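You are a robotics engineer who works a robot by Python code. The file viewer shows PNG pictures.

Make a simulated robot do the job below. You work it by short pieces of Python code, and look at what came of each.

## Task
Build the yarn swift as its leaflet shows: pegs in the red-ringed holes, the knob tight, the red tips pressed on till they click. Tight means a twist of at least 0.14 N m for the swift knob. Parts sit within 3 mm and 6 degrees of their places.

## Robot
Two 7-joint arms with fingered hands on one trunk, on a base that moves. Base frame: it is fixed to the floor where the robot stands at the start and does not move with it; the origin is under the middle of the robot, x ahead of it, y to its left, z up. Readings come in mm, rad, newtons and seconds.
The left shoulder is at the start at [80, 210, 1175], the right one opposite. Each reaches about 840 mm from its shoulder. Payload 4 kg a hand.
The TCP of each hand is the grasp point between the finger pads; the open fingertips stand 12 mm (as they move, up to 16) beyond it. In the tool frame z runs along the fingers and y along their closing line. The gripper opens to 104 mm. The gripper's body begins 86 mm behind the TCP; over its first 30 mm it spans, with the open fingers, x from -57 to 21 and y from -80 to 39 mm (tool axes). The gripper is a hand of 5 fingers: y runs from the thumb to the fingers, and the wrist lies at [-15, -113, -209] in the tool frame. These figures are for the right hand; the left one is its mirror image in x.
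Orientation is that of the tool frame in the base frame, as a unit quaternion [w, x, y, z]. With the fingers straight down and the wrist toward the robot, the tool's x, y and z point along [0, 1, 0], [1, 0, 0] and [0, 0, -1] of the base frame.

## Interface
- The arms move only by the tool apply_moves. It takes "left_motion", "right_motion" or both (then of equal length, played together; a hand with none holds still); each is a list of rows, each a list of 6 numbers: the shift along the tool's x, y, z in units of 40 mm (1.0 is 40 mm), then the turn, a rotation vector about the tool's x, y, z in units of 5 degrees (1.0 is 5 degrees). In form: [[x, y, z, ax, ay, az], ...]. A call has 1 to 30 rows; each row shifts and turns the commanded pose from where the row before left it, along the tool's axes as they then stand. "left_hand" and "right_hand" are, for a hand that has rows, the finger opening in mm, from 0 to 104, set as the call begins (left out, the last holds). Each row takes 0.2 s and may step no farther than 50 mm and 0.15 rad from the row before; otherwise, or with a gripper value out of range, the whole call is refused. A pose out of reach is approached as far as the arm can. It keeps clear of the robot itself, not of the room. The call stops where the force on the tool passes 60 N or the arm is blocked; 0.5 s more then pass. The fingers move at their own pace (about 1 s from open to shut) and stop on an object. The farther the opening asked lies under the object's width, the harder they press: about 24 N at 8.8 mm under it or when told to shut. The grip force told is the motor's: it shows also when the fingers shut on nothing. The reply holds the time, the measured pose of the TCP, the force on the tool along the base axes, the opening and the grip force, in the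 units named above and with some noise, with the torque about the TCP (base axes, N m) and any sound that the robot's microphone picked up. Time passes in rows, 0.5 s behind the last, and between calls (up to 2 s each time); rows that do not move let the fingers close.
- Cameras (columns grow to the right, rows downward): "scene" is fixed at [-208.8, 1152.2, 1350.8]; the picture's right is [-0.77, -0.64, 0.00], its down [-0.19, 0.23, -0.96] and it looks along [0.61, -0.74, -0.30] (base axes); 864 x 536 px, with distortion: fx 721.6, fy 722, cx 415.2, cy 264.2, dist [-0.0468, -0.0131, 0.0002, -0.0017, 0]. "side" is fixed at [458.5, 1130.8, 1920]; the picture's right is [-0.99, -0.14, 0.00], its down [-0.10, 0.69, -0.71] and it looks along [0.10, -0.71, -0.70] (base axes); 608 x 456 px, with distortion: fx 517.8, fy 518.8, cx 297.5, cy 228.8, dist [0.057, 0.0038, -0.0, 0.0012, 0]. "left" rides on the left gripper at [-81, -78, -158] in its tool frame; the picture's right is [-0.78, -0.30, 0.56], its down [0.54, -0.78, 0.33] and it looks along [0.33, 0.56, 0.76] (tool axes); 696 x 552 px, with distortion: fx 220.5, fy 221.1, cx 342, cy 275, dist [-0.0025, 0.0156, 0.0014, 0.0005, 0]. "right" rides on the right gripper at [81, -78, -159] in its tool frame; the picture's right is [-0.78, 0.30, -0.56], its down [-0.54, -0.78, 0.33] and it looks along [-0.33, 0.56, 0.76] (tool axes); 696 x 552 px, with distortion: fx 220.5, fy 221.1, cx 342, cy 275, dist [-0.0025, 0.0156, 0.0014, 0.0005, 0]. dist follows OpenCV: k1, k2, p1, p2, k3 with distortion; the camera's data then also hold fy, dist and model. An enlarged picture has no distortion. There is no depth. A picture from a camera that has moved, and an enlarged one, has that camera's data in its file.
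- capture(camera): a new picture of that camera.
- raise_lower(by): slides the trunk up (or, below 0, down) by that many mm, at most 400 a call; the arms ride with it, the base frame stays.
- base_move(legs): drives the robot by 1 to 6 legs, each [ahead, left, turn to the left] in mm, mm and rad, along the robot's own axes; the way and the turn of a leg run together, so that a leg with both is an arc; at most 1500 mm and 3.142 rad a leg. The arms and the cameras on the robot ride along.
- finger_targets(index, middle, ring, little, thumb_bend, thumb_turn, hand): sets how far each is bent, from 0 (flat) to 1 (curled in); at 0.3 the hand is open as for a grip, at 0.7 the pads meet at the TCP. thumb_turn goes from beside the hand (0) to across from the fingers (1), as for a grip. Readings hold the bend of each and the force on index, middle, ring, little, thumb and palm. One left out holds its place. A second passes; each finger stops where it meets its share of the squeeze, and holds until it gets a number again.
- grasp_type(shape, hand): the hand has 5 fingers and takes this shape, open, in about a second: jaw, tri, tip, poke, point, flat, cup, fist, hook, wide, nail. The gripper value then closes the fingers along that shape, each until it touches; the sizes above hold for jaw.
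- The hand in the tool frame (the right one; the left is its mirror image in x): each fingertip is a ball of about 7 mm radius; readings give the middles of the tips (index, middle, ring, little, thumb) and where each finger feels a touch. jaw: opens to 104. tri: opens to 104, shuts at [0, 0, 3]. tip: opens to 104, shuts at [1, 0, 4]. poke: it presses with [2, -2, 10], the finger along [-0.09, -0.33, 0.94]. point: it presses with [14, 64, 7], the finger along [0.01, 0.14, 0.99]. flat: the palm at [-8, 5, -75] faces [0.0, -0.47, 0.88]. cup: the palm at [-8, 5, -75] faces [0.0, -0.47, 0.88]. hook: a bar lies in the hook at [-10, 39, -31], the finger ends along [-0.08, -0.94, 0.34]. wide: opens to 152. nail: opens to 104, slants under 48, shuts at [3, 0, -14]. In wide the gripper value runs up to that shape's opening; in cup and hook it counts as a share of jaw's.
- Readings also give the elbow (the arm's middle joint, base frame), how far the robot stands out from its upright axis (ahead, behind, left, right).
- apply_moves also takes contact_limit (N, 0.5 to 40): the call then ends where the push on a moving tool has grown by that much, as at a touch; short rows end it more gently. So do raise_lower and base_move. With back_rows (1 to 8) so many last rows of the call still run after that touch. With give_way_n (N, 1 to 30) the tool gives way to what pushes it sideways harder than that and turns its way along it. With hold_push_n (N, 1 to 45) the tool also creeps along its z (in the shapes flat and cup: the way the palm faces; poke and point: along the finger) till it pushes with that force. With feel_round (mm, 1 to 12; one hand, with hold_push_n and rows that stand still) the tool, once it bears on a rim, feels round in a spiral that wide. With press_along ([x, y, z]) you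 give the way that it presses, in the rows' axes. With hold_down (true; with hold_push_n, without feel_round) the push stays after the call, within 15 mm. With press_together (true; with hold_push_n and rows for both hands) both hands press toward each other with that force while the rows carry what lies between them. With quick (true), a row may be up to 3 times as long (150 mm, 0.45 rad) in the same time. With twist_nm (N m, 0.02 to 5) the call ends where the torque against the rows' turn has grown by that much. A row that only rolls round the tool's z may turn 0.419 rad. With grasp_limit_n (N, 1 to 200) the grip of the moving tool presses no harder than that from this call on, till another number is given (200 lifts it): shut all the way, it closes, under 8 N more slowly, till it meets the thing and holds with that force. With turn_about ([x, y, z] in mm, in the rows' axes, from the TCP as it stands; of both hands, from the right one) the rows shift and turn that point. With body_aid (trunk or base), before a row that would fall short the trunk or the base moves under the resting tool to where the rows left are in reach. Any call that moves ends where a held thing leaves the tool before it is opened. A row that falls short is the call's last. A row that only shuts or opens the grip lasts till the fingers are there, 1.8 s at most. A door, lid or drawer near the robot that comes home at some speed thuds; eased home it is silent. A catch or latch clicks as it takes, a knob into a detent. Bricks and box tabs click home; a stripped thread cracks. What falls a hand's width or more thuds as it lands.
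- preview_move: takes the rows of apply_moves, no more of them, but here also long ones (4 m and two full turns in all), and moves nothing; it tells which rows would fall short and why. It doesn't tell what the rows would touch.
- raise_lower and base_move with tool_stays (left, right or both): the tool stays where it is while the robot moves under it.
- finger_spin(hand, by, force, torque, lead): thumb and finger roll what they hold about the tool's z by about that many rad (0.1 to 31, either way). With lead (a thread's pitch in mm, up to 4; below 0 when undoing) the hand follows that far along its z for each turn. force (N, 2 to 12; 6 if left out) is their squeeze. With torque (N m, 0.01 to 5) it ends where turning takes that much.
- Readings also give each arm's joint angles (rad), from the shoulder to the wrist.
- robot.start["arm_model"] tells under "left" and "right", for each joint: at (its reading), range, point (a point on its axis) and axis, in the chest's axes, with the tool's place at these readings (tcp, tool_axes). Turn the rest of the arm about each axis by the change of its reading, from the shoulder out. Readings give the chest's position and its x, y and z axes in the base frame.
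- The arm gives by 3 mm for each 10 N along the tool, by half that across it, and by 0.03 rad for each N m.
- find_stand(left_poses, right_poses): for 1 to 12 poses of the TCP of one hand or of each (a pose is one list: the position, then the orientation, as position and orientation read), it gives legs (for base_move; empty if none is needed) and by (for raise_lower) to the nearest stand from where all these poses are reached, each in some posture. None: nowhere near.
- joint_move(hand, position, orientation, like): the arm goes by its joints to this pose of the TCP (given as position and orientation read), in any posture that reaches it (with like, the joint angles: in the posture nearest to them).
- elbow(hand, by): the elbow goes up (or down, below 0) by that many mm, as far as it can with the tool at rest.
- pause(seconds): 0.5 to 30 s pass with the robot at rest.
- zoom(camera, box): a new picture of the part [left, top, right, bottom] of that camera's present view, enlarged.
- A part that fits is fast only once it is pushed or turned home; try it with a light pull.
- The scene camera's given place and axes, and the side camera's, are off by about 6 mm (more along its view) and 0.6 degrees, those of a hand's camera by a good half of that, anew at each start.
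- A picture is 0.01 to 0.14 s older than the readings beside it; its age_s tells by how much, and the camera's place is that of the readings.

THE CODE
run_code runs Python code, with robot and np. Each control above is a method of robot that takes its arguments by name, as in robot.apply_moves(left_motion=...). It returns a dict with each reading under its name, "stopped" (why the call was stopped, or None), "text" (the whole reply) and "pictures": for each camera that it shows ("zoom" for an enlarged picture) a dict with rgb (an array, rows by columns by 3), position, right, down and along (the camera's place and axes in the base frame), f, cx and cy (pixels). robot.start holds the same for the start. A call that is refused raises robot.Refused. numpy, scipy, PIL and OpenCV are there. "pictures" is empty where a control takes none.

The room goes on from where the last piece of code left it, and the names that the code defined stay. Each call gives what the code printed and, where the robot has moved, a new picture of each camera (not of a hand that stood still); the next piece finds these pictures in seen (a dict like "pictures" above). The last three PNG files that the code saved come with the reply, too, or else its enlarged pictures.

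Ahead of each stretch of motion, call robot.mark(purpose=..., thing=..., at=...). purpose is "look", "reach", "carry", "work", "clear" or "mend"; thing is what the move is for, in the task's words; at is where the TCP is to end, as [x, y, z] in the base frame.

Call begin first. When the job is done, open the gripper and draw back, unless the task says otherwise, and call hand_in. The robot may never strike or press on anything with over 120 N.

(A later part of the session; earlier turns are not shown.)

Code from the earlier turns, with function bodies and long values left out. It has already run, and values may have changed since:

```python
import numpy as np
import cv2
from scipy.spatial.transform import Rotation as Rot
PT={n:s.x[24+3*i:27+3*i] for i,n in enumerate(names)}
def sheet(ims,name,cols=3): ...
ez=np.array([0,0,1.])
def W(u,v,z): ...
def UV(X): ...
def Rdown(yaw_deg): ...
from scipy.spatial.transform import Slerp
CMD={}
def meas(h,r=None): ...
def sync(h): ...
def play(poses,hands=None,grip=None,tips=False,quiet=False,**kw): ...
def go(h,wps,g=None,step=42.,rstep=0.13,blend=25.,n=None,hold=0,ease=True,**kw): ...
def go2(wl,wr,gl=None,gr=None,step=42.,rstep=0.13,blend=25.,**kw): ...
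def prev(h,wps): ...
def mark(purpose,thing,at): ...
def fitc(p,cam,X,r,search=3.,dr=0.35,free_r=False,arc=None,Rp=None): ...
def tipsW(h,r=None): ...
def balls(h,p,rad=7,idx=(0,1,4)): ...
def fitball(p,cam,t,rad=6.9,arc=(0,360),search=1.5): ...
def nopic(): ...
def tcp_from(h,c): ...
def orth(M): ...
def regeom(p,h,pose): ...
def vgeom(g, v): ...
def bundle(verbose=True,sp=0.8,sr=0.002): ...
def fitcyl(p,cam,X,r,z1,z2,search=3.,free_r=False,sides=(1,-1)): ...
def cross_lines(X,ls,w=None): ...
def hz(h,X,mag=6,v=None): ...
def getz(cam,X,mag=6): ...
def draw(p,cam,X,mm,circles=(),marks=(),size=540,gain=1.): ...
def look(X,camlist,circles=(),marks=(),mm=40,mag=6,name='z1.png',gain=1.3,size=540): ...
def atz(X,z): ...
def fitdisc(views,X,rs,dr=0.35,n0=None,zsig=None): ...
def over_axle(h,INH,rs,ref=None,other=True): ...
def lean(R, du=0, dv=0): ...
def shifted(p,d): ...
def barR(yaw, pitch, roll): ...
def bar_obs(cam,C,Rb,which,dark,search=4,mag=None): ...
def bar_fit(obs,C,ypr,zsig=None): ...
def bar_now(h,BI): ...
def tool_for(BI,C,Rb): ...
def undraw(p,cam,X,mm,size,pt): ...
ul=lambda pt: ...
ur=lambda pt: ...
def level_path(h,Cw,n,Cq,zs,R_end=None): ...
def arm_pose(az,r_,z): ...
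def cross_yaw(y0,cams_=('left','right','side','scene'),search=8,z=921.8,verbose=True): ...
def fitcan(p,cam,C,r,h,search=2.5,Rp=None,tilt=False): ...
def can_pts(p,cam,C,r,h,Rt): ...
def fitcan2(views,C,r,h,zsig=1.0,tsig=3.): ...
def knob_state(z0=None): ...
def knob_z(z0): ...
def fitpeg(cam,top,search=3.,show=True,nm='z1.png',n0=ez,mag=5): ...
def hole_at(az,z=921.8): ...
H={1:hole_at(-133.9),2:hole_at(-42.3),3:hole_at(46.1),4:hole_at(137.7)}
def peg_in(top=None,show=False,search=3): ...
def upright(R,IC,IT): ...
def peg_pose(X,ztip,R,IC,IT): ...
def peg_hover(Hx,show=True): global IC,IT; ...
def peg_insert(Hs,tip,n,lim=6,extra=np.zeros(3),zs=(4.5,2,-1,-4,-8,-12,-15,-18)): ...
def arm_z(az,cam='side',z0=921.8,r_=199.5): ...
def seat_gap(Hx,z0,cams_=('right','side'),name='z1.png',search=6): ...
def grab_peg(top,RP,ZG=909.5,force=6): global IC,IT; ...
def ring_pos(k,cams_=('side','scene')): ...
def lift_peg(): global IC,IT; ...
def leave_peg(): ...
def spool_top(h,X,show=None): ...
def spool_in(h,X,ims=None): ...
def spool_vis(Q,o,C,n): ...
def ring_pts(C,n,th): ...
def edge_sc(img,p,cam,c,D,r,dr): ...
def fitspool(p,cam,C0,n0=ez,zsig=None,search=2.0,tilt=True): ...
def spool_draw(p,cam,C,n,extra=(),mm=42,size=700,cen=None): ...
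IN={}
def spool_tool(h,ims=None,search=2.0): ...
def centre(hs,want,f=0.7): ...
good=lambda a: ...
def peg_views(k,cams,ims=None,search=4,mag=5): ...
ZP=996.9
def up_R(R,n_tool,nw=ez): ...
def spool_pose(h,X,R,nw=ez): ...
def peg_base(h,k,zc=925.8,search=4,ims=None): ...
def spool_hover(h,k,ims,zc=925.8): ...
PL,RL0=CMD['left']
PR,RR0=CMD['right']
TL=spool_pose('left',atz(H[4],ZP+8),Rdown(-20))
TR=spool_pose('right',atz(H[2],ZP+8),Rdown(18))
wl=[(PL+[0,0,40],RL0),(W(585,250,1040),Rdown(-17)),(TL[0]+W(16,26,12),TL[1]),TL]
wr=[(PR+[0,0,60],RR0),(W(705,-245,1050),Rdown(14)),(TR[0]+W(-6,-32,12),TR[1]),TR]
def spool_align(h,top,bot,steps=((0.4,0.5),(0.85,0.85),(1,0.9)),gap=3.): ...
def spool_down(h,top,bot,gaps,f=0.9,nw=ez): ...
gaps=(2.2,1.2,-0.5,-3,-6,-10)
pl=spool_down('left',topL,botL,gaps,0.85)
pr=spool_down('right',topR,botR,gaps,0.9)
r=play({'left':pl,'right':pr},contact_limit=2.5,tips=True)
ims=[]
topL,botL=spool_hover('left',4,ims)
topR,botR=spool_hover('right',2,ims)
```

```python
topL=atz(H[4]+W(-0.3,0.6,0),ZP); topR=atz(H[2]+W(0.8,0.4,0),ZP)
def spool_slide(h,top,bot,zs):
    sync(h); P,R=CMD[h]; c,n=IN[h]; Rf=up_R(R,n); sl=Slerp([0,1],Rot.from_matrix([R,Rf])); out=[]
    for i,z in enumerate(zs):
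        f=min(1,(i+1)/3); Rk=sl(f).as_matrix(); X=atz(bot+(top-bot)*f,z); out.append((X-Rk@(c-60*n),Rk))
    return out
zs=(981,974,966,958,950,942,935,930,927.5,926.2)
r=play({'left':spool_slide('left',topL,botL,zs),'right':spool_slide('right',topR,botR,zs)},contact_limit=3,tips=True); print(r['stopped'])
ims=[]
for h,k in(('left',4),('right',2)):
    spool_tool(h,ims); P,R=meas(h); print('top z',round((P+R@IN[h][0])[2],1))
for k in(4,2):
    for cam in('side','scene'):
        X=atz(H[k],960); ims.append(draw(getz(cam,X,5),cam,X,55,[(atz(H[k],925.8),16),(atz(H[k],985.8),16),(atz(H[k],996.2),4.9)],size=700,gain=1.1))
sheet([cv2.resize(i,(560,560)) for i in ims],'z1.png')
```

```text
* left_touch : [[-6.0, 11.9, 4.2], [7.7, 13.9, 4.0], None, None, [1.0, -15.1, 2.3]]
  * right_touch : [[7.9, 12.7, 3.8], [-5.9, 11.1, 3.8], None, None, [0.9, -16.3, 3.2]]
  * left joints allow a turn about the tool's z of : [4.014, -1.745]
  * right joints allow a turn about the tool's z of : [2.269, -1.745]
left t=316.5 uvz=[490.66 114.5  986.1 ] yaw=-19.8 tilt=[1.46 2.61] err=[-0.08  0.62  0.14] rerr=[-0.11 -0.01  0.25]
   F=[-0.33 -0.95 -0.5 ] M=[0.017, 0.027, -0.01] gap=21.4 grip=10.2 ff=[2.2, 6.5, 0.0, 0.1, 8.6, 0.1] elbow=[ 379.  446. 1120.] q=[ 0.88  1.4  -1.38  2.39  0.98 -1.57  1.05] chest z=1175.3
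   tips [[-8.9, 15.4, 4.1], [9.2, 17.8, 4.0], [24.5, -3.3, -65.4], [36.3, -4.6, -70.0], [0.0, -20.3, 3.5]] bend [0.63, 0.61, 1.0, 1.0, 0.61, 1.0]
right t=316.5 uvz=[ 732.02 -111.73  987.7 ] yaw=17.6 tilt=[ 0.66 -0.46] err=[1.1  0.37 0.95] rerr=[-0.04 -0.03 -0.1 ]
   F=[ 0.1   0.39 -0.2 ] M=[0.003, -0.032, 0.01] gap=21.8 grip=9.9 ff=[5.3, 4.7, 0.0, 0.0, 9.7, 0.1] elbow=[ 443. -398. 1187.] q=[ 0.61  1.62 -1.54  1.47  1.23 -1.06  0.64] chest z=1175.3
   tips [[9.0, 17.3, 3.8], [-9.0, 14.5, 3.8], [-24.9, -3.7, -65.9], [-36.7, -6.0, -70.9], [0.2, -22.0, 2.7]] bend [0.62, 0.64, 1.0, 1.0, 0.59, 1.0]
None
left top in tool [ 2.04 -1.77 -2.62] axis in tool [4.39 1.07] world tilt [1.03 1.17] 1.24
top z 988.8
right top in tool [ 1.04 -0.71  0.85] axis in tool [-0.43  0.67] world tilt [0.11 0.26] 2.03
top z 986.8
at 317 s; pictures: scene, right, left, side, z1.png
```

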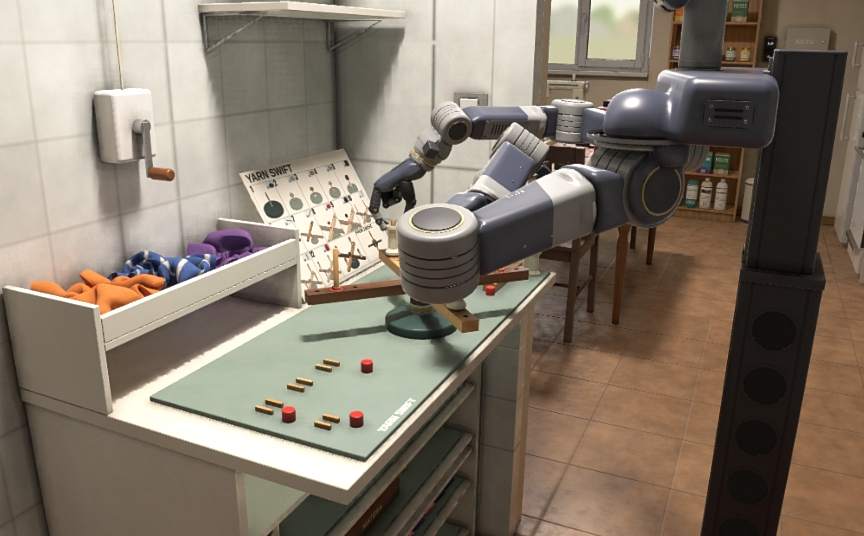

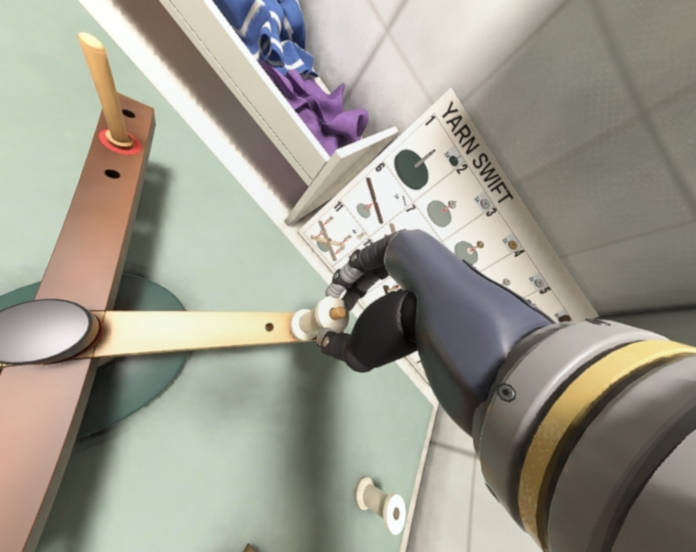

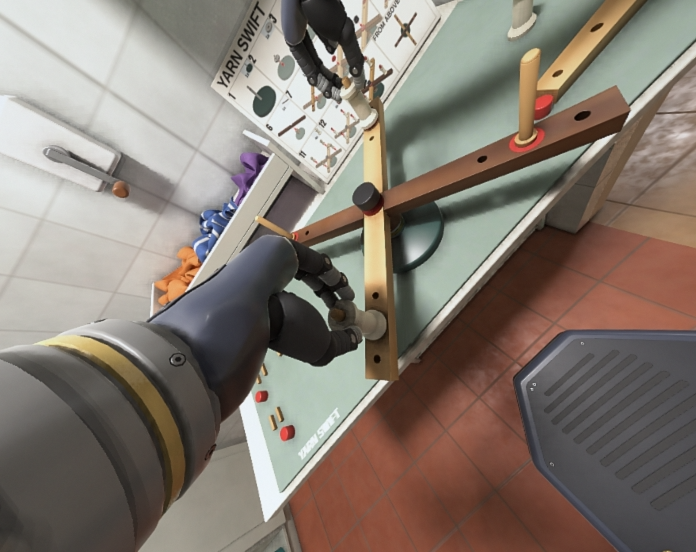

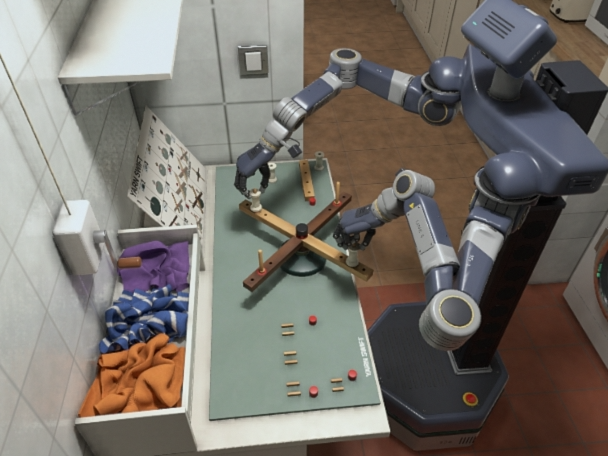

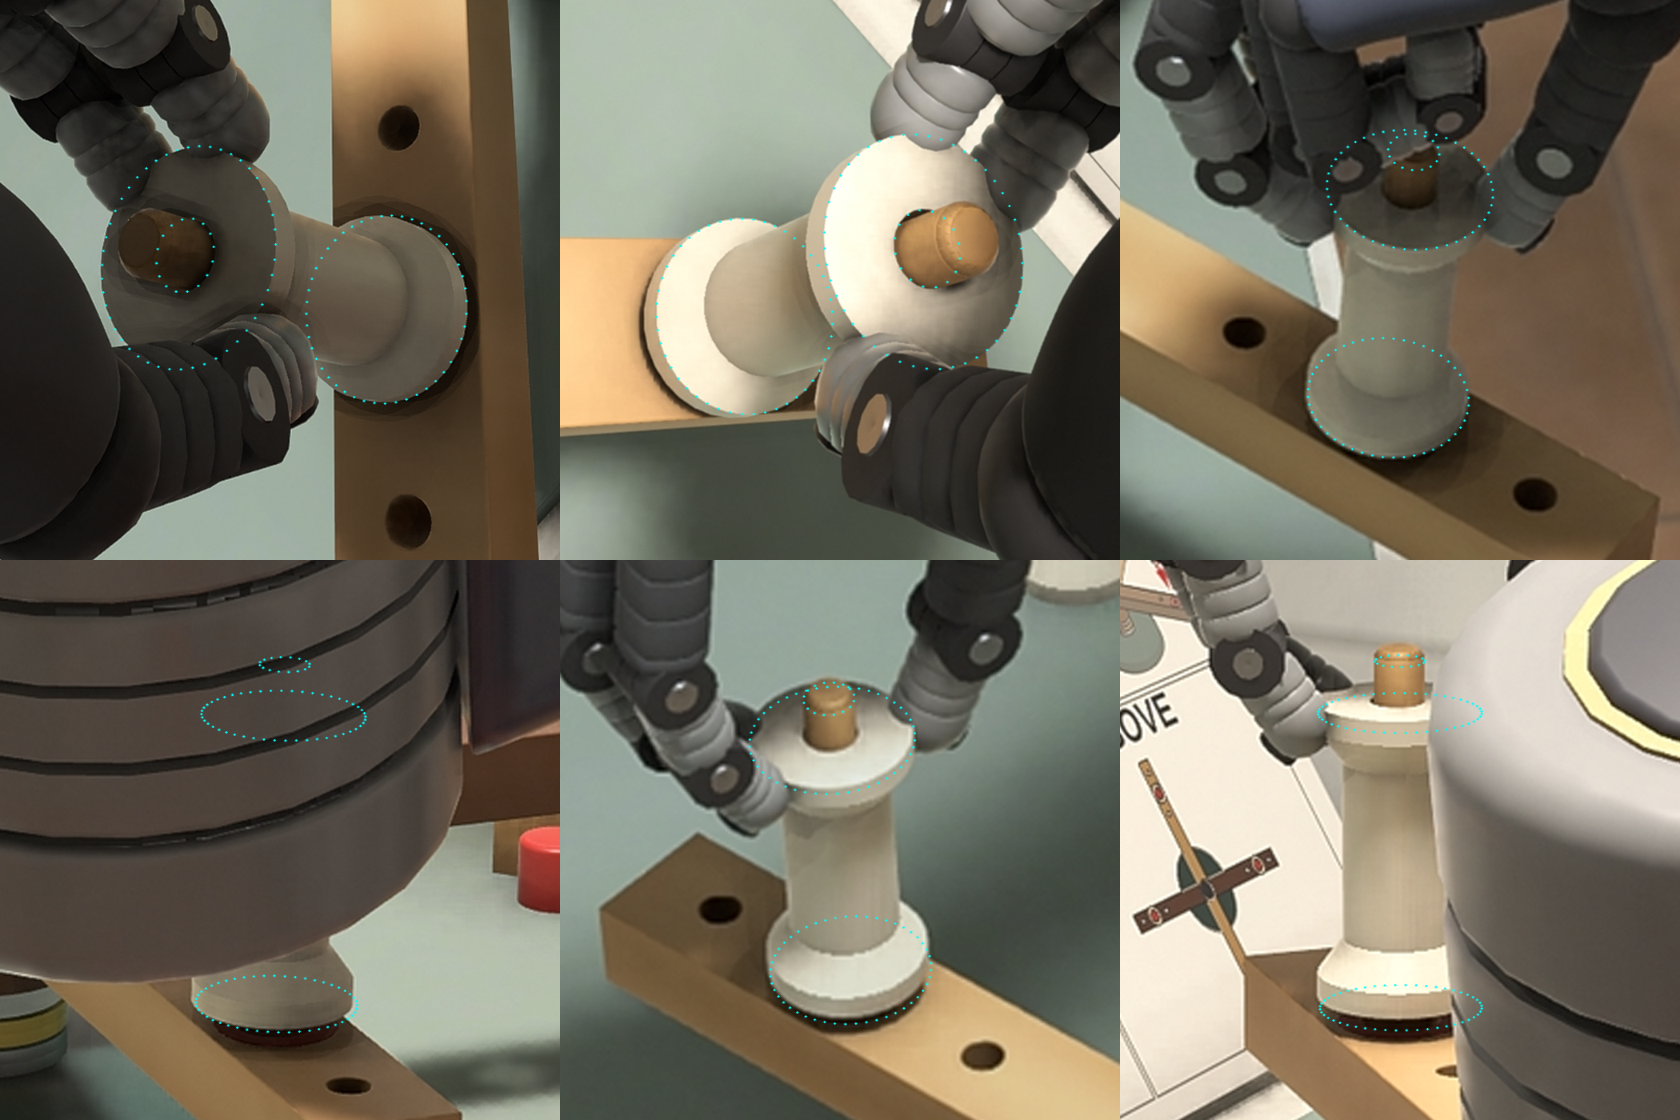

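```python
sync('left'); sync('right'); PL,RL0=CMD['left']; PR,RR0=CMD['right']
mark('clear','spool',atz(PL,1035))
play({'left':[(PL,RL0)],'right':[(PR,RR0)]},grip={'left':52,'right':52},quiet=True)
RS=Rdown(9); WANT=np.array([0.5,-0.5,0.3])
GR=PT['s2']-RS@WANT
RLt=Rdown(-8); GLh=atz(PT['tA'],905)
wl=[(atz(PL,1038),RL0),(W(545,235,1030),Rdown(-15)),(GLh+[0,0,35],RLt),(GLh,RLt)]
wr=[(atz(PR,1038),RR0),(W(700,-235,1030),Rdown(14)),(GR+[0,0,45],RS),(GR,RS)]
mark('reach','spool',GR)
go2(wl,wr,step=36,blend=28,tips=True)
P,R=meas('right'); IN['right']=(R.T@(PT['s2']-P),R.T@ez)
ims=[]; spool_tool('right',ims,3.5)
for k in(4,2):
    for cam in('side','scene'):
        X=atz(H[k],960); ims.append(draw(getz(cam,X,5),cam,X,55,[(atz(H[k],925.8),16),(atz(H[k],985.8),16),(atz(H[k],996.2),4.9)],size=700,gain=1.1))
sheet([cv2.resize(i,(560,560)) for i in ims],'z1.png')
```

```text
* left joints allow a turn about the tool's z of : [2.618, -3.142]
  * right joints allow a turn about the tool's z of : [3.142, -2.094]
left t=321.7 uvz=[629.51 414.49 907.1 ] yaw=-8.2 tilt=[0.03 0.16] err=[2.41 0.41 2.1 ] rerr=[ 0.16 -0.03 -0.15]
   F=[ 0.39 -0.1   0.1 ] M=[-0.012, -0.007, -0.02] gap=52.2 grip=0.0 ff=[0.0, 0.1, 0.1, 0.1, 0.1, 0.1] elbow=[ 228.  473. 1035.] q=[ 1.42  1.09 -1.3   1.58  1.15 -1.17 -0.11] chest z=1177.2
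   tips [[-8.6, 32.7, 3.6], [8.1, 32.9, 3.5], [25.6, -6.8, -54.5], [36.2, -9.0, -61.7], [0.0, -34.9, 3.4]] bend [0.5, 0.5, 0.95, 0.96, 0.51, 1.0]
right t=321.7 uvz=[ 673.75 -354.54  889.4 ] yaw=9.4 tilt=[ 0.16 -0.01] err=[ 0.58 -0.23 -0.7 ] rerr=[-0.01 -0.16  0.35]
   F=[-0.1   0.02 -0.6 ] M=[-0.005, 0.022, 0.01] gap=51.1 grip=0.1 ff=[0.1, 0.1, 0.0, 0.1, 0.0, 0.0] elbow=[ 284. -500. 1119.] q=[ 1.24  1.37 -1.64  1.53  1.26 -0.85  0.19] chest z=1177.2
   tips [[10.0, 33.0, 3.8], [-8.7, 32.9, 3.4], [-25.3, -7.2, -55.4], [-36.7, -8.3, -62.1], [-0.6, -34.0, 2.5]] bend [0.5, 0.5, 0.95, 0.96, 0.5, 1.0]
right top in tool [ 0.38 -0.87  0.11] axis in tool [0.2  0.12] world tilt [-0.08  0.22] 2.37
at 322 s; pictures: scene, right, left, side, z1.png
```

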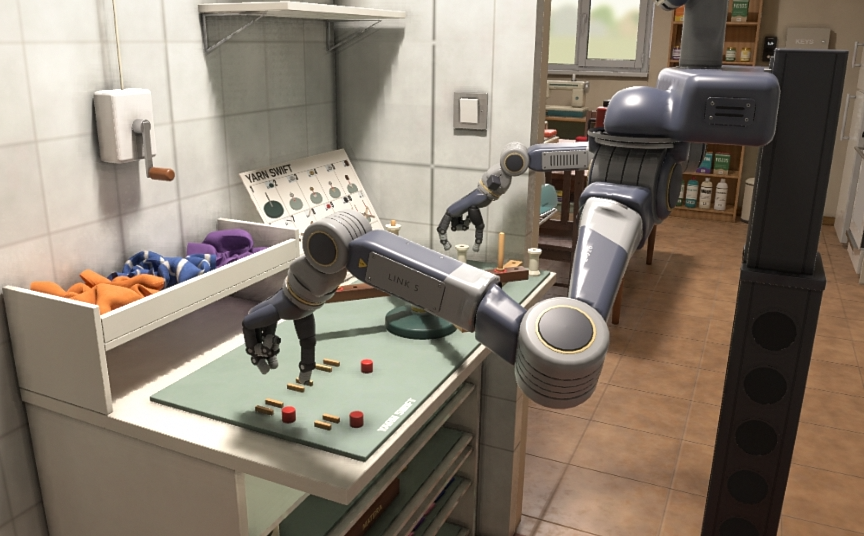

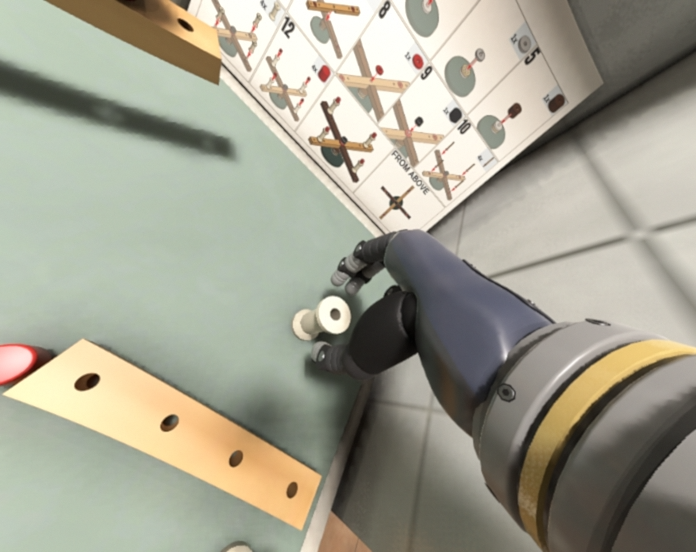

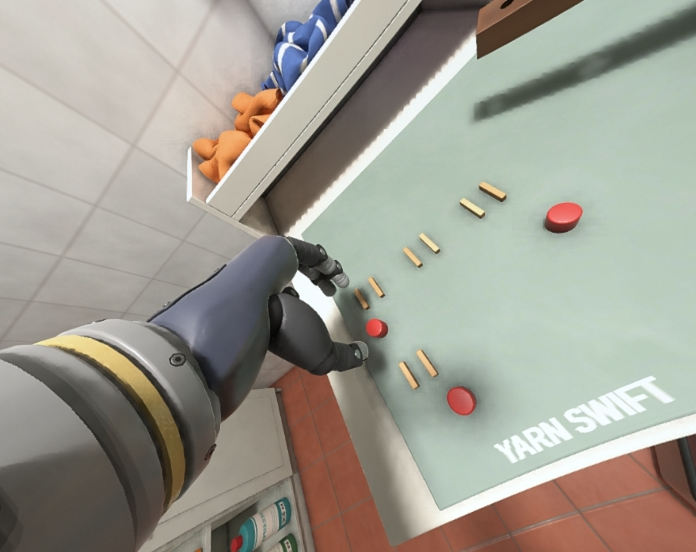

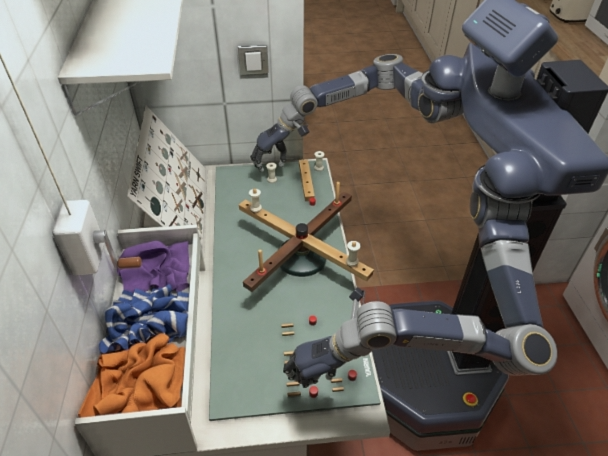

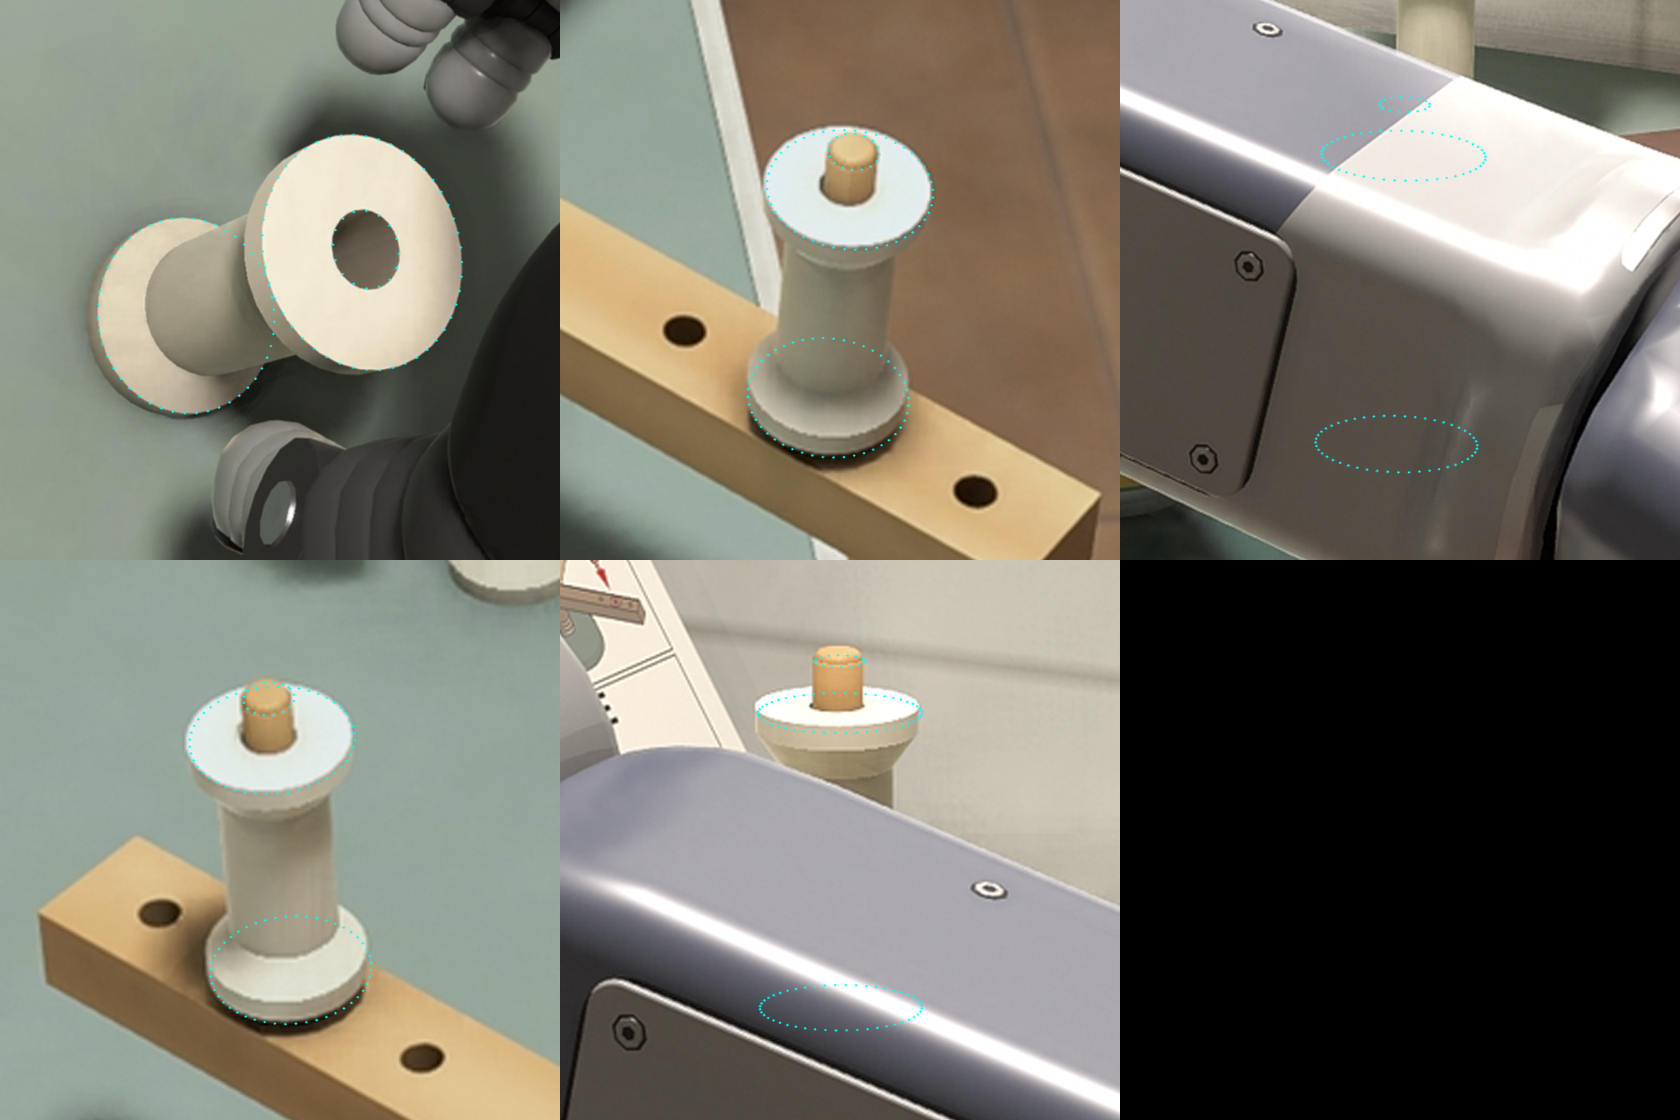

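```python
sync('right'); play({'right':[CMD['right']]},grip={'right':0},grasp_limit_n=10,tips=True)
c=spool_tool('right')
o=peg_views(3,('side',))
def spool_hover(h,k,ims,zc=925.8,search=4):
    spool_tool(h); P,R=meas(h); c,n=IN[h]; C=P+R@c; nw=R@n; bot=C-60*nw
    A,B,p=peg_base(h,k,zc,search)
    B=A+4*ez+np.clip(B-A-4*ez,-0.4,0.4)*0.6; top=B+(ZP-925.8)*ez
    print(h,'bottom - peg top',UV(bot-top).round(2))
    ims.append(draw(p,h,B+[0,0,32],42,[(A,12.3),(B,8),(top,4.9),(bot,5.3,nw),(bot+5*nw,16,nw)],size=540,gain=1.1))
    d=B-atz(H[k],zc)
    for cam in('side','scene'):
        ims.append(draw(getz(cam,top-d),cam,top-d,36,[(top-d,4.9),(bot-d,16,nw)],size=540,gain=1.1))
    return top,bot
if abs(c[0]-0.5)<1.5 and abs(c[2])<1.5:
    sync('right'); PR,RR0=CMD['right']; TR=spool_pose('right',atz(H[3],ZP+8),Rdown(33))
    wr=[(PR+[0,0,70],RR0),(W(682,-275,1078),Rdown(12)),(TR[0]+W(-6,-45,12),TR[1]),TR]
    print(prev('right',wr)[:300])
    mark('carry','spool',TR[0]); go('right',wr,step=36,blend=45,hold=1,tips=True)
    ims=[]; topR,botR=spool_hover('right',3,ims); sheet(ims,'z1.png')
```

```text
* left_mean force : [-0.05, 0.0, -0.18]
  * right_mean force : [0.24, -0.15, 0.12]
  * right_touch : [[7.8, 13.2, 4.4], [-7.0, 12.0, 4.4], None, None, [2.2, -15.8, 3.6]]
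  * right joints allow a turn about the tool's z of : [3.142, -2.094]
right t=323.2 uvz=[ 673.85 -354.56  889.4 ] yaw=9.4 tilt=[0.08 0.08] err=[ 0.1  -0.02  0.  ] rerr=[0.08 0.08 0.  ]
   F=[-1.02  0.04 -0.3 ] M=[-0.01, 0.002, 0.03] gap=23.9 grip=10.9 ff=[4.2, 3.3, 0.1, 0.0, 7.2, 0.0] elbow=[ 284. -500. 1119.] q=[ 1.24  1.37 -1.64  1.53  1.26 -0.85  0.19] chest z=1177.2
   tips [[9.3, 17.1, 4.0], [-9.3, 15.6, 4.2], [-24.8, -7.6, -57.7], [-35.9, -8.3, -64.2], [-0.7, -22.3, 3.5]] bend [0.62, 0.63, 0.97, 0.98, 0.59, 1.0]
right top in tool [ 0.58 -0.54  0.09] axis in tool [1.6  0.64] world tilt [0.28 1.61] 2.14
3 side collar [725.1 120.  925.8] top-collar [ 0.23 -0.39] 1.6 1.1
every row is in reach
right fingertips at the last pose, as now bent (base frame): [[682.0, 308.0, 1062.0], [695.0, 295.0, 1061.0], [691.0, 266.0, 1122.0], [699.0, 257.0, 1128.0], [662.0, 274.0, 1062.0]]
  * right_touch : [[8.2, 11.7, 3.4], [-5.6, 12.0, 4.3], None, None, [2.2, -16.4, 3.5]]
  * right joints allow a turn about the tool's z of : [1.396, -1.047]
right t=327.4 uvz=[ 727.03  120.81 1064.4 ] yaw=32.7 tilt=[-0.27  1.6 ] err=[ 0.93  0.2  -0.58] rerr=[-0.09 -0.06 -0.28]
   F=[-0.36 -0.63  0.2 ] M=[0.01, -0.002, -0.01] gap=22.6 grip=10.4 ff=[4.8, 4.2, 0.1, 0.0, 8.5, 0.1] elbow=[ 505. -227. 1222.] q=[-0.02  1.73 -1.46  1.01  1.36 -1.15  0.52] chest z=1177.3
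   tips [[9.3, 17.1, 4.0], [-9.3, 15.6, 4.2], [-25.2, -4.6, -65.0], [-37.6, -4.6, -71.1], [-0.7, -22.3, 3.5]] bend [0.62, 0.63, 1.0, 1.0, 0.59, 1.0]
right top in tool [ 0.63 -0.43  0.06] axis in tool [1.03 1.2 ] world tilt [ 0.72 -0.08] 2.08
right ring [1.91 0.09] 1.6 collar [ 3.07 -0.43] 1.9 shaft off 0.15 2.3
right bottom - peg top [-1.87  0.49  7.46]
at 327 s; pictures: scene, right, side, z1.png
```

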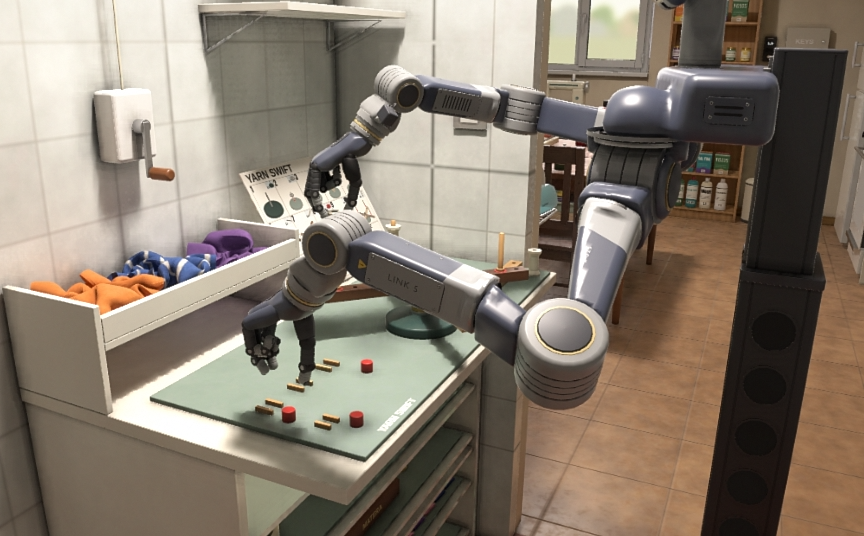

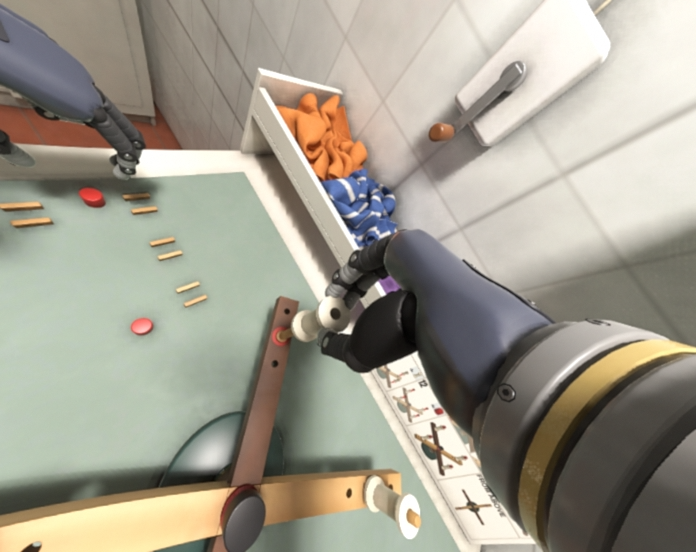

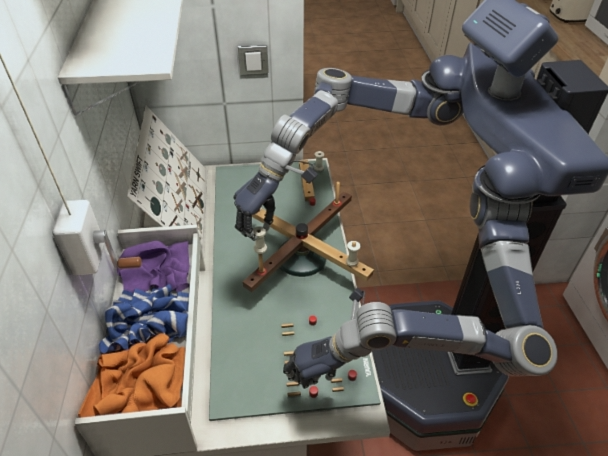

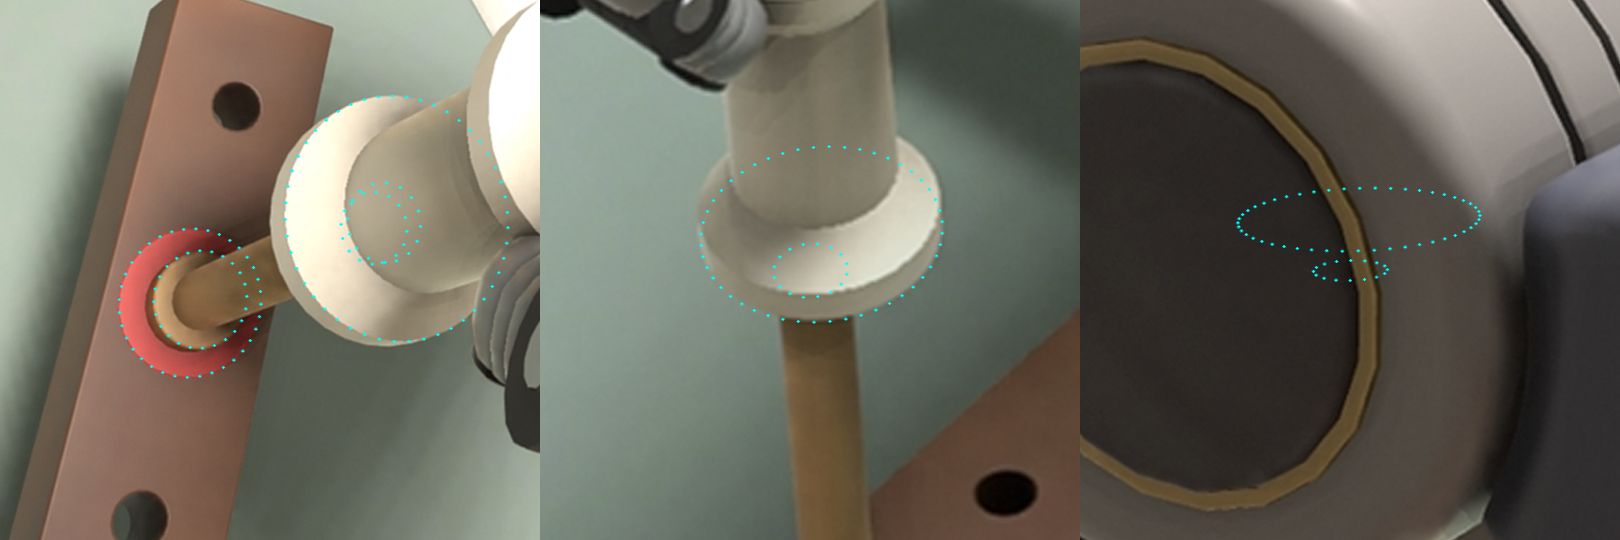

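```python
pr=spool_down('right',topR,botR,(5.5,3.5,1.8,0,-2.5,-6,-10),0.8)
mark('work','spool',pr[-1][0]-[0,0,61])
r=play({'right':pr},contact_limit=2.5,tips=True); print(r['stopped'])
ims=[]; top2,botR=spool_hover('right',3,ims); sheet(ims,'z1.png')
```

```text
* right_touch : [[8.4, 12.6, 3.7], [-6.6, 12.2, 3.7], None, None, [0.6, -16.7, 2.1]]
  * right joints allow a turn about the tool's z of : [1.396, -1.047]
right t=329.4 uvz=[ 726.23  119.26 1047.4 ] yaw=33.3 tilt=[0.24 1.93] err=[-1.54 -1.25  0.44] rerr=[0.42 0.19 0.57]
   F=[ 0.02  0.1  -0.2 ] M=[-0.019, 0.005, 0.03] gap=22.0 grip=9.9 ff=[5.8, 4.4, 0.0, 0.0, 9.5, 0.1] elbow=[ 506. -230. 1212.] q=[-0.01  1.69 -1.47  1.03  1.33 -1.11  0.53] chest z=1177.2
   tips [[9.3, 17.1, 4.0], [-9.3, 15.6, 4.2], [-25.0, -4.2, -65.2], [-37.6, -4.6, -71.1], [-0.7, -22.3, 3.5]] bend [0.62, 0.63, 1.0, 1.0, 0.59, 1.0]
None
right top in tool [ 0.32 -0.53  0.16] axis in tool [0.32 1.  ] world tilt [ 0.42 -1.12] 2.15
right ring [ 0.63 -0.58] 1.5 collar [ 2.04 -1.08] 2.1 shaft off 0.1 0.6
right bottom - peg top [-1.    0.32 -9.65]
at 329 s; pictures: scene, right, side, z1.png
```

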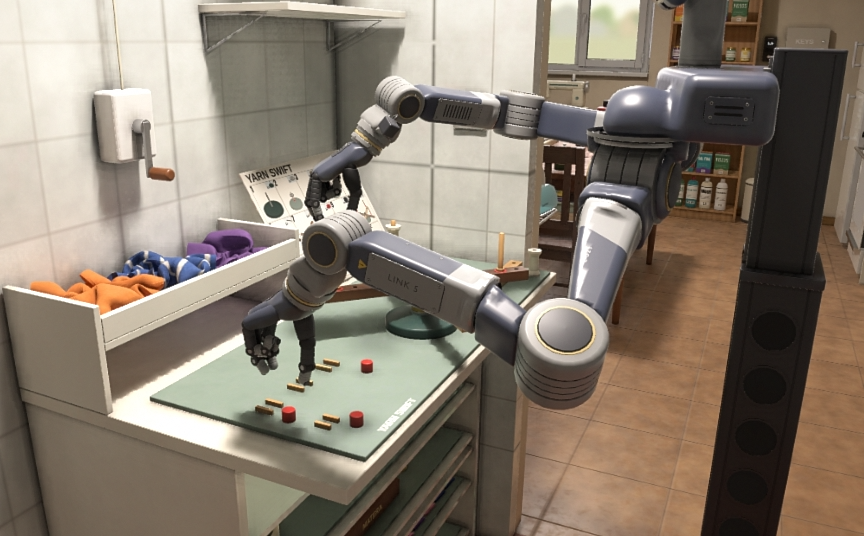

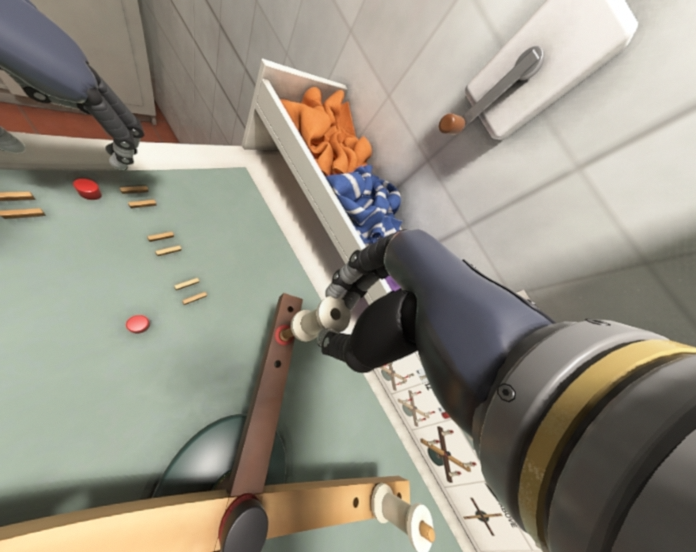

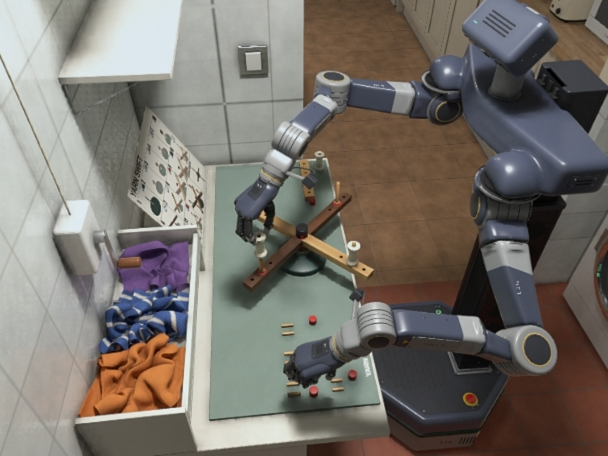

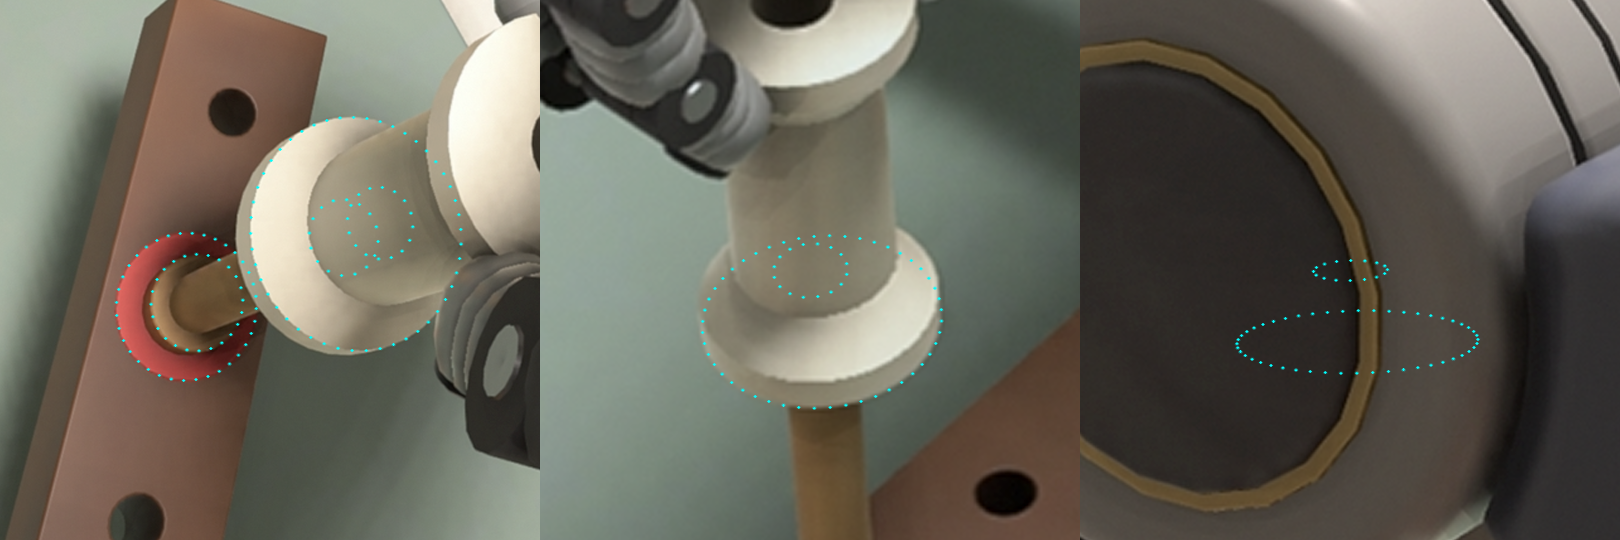

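```python
zs=(981,974,966,958,950,942,935,930,927.8,926.6)
r=play({'right':spool_slide('right',top2,botR,zs)},contact_limit=3,tips=True); print(r['stopped'])
spool_tool('right'); P,R=meas('right'); zt=(P+R@IN['right'][0])[2]; print('top z',round(zt,1))
if zt<989:
    sync('right'); PR,RR0=CMD['right']; mark('clear','spool',atz(PR,1038))
    play({'right':[(PR,RR0)]},grip={'right':52},quiet=True)
    RS=Rdown(6); GR=PT['s3']-RS@WANT
    wr=[(atz(PR,1040),RR0),(W(590,-210,1040),Rdown(14)),(GR+[0,0,50],RS),(GR,RS)]
    mark('reach','spool',GR); go('right',wr,step=40,blend=30,hold=1,tips=True)
    P,R=meas('right'); IN['right']=(R.T@(PT['s3']-P),R.T@ez)
    ims=[]; spool_tool('right',ims,3.5)
    for k,cam in((3,'side'),(1,'side'),(1,'scene')):
        X=atz(H[k],960); ims.append(draw(getz(cam,X,5),cam,X,55,[(atz(H[k],925.8),16 if k==3 else 8),(atz(H[k],996.2),4.9)]+([(atz(H[k],985.8),16)] if k==3 else []),size=700,gain=1.1))
    sheet([cv2.resize(i,(500,500)) for i in ims],'z1.png',cols=4)
    peg_views(1,('side','scene'))
```

```text
* right_touch : [[8.5, 12.4, 4.6], [-5.3, 11.1, 4.1], None, None, [2.0, -17.5, 2.6]]
  * right joints allow a turn about the tool's z of : [1.396, -1.222]
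right t=332.5 uvz=[726.85 122.2  987.2 ] yaw=32.9 tilt=[0.59 0.43] err=[0.06 2.09 0.43] rerr=[-0.39  0.08 -0.37]
   F=[ 1.43 -0.04 -0.5 ] M=[0.024, -0.027, -0.02] gap=22.3 grip=10.6 ff=[5.5, 4.0, 0.1, 0.1, 8.8, 0.1] elbow=[ 510. -229. 1187.] q=[-0.01  1.59 -1.54  1.05  1.23 -1.03  0.58] chest z=1179.7
   tips [[9.3, 17.1, 4.0], [-9.3, 15.6, 4.2], [-25.0, -4.2, -65.2], [-37.6, -4.6, -71.1], [1.0, -22.7, 3.6]] bend [0.62, 0.63, 1.0, 1.0, 0.59, 1.0]
None
right top in tool [ 0.5  -0.56  0.76] axis in tool [0.19 0.92] world tilt [0.08 0.23] 2.04
top z 986.4
  * right joints allow a turn about the tool's z of : [2.618, -3.142]
right t=338.7 uvz=[ 511.38 -403.05  888.7 ] yaw=6.0 tilt=[0.42 0.22] err=[ 1.43 -2.2  -1.4 ] rerr=[ 0.22 -0.42  0.05]
   F=[-0.65 -0.15 -0.5 ] M=[-0.027, 0.017, 0.0] gap=52.1 grip=0.1 ff=[0.0, 0.0, 0.0, 0.1, 0.1, 0.0] elbow=[ 101. -488. 1111.] q=[ 1.87  1.34 -1.74  1.96  1.28 -0.85  0.02] chest z=1174.9
   tips [[9.6, 32.8, 4.0], [-8.6, 33.5, 3.8], [-25.1, -6.4, -53.6], [-36.3, -8.1, -60.9], [0.0, -34.8, 3.2]] bend [0.5, 0.5, 0.95, 0.96, 0.49, 1.0]
right top in tool [ 2.05 -1.62 -0.63] axis in tool [0.1 0.5] world tilt [ 0.07 -0.07] 2.36
1 side collar [ 496.4 -119.2  925.8] top-collar [ 0.31 -0.28] 1.3 1.2
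1 scene collar [ 495.9 -113.3  925.8] top-collar [ 1.91 -4.28] 1.2 1.0
at 339 s; pictures: scene, right, side, z1.png
```

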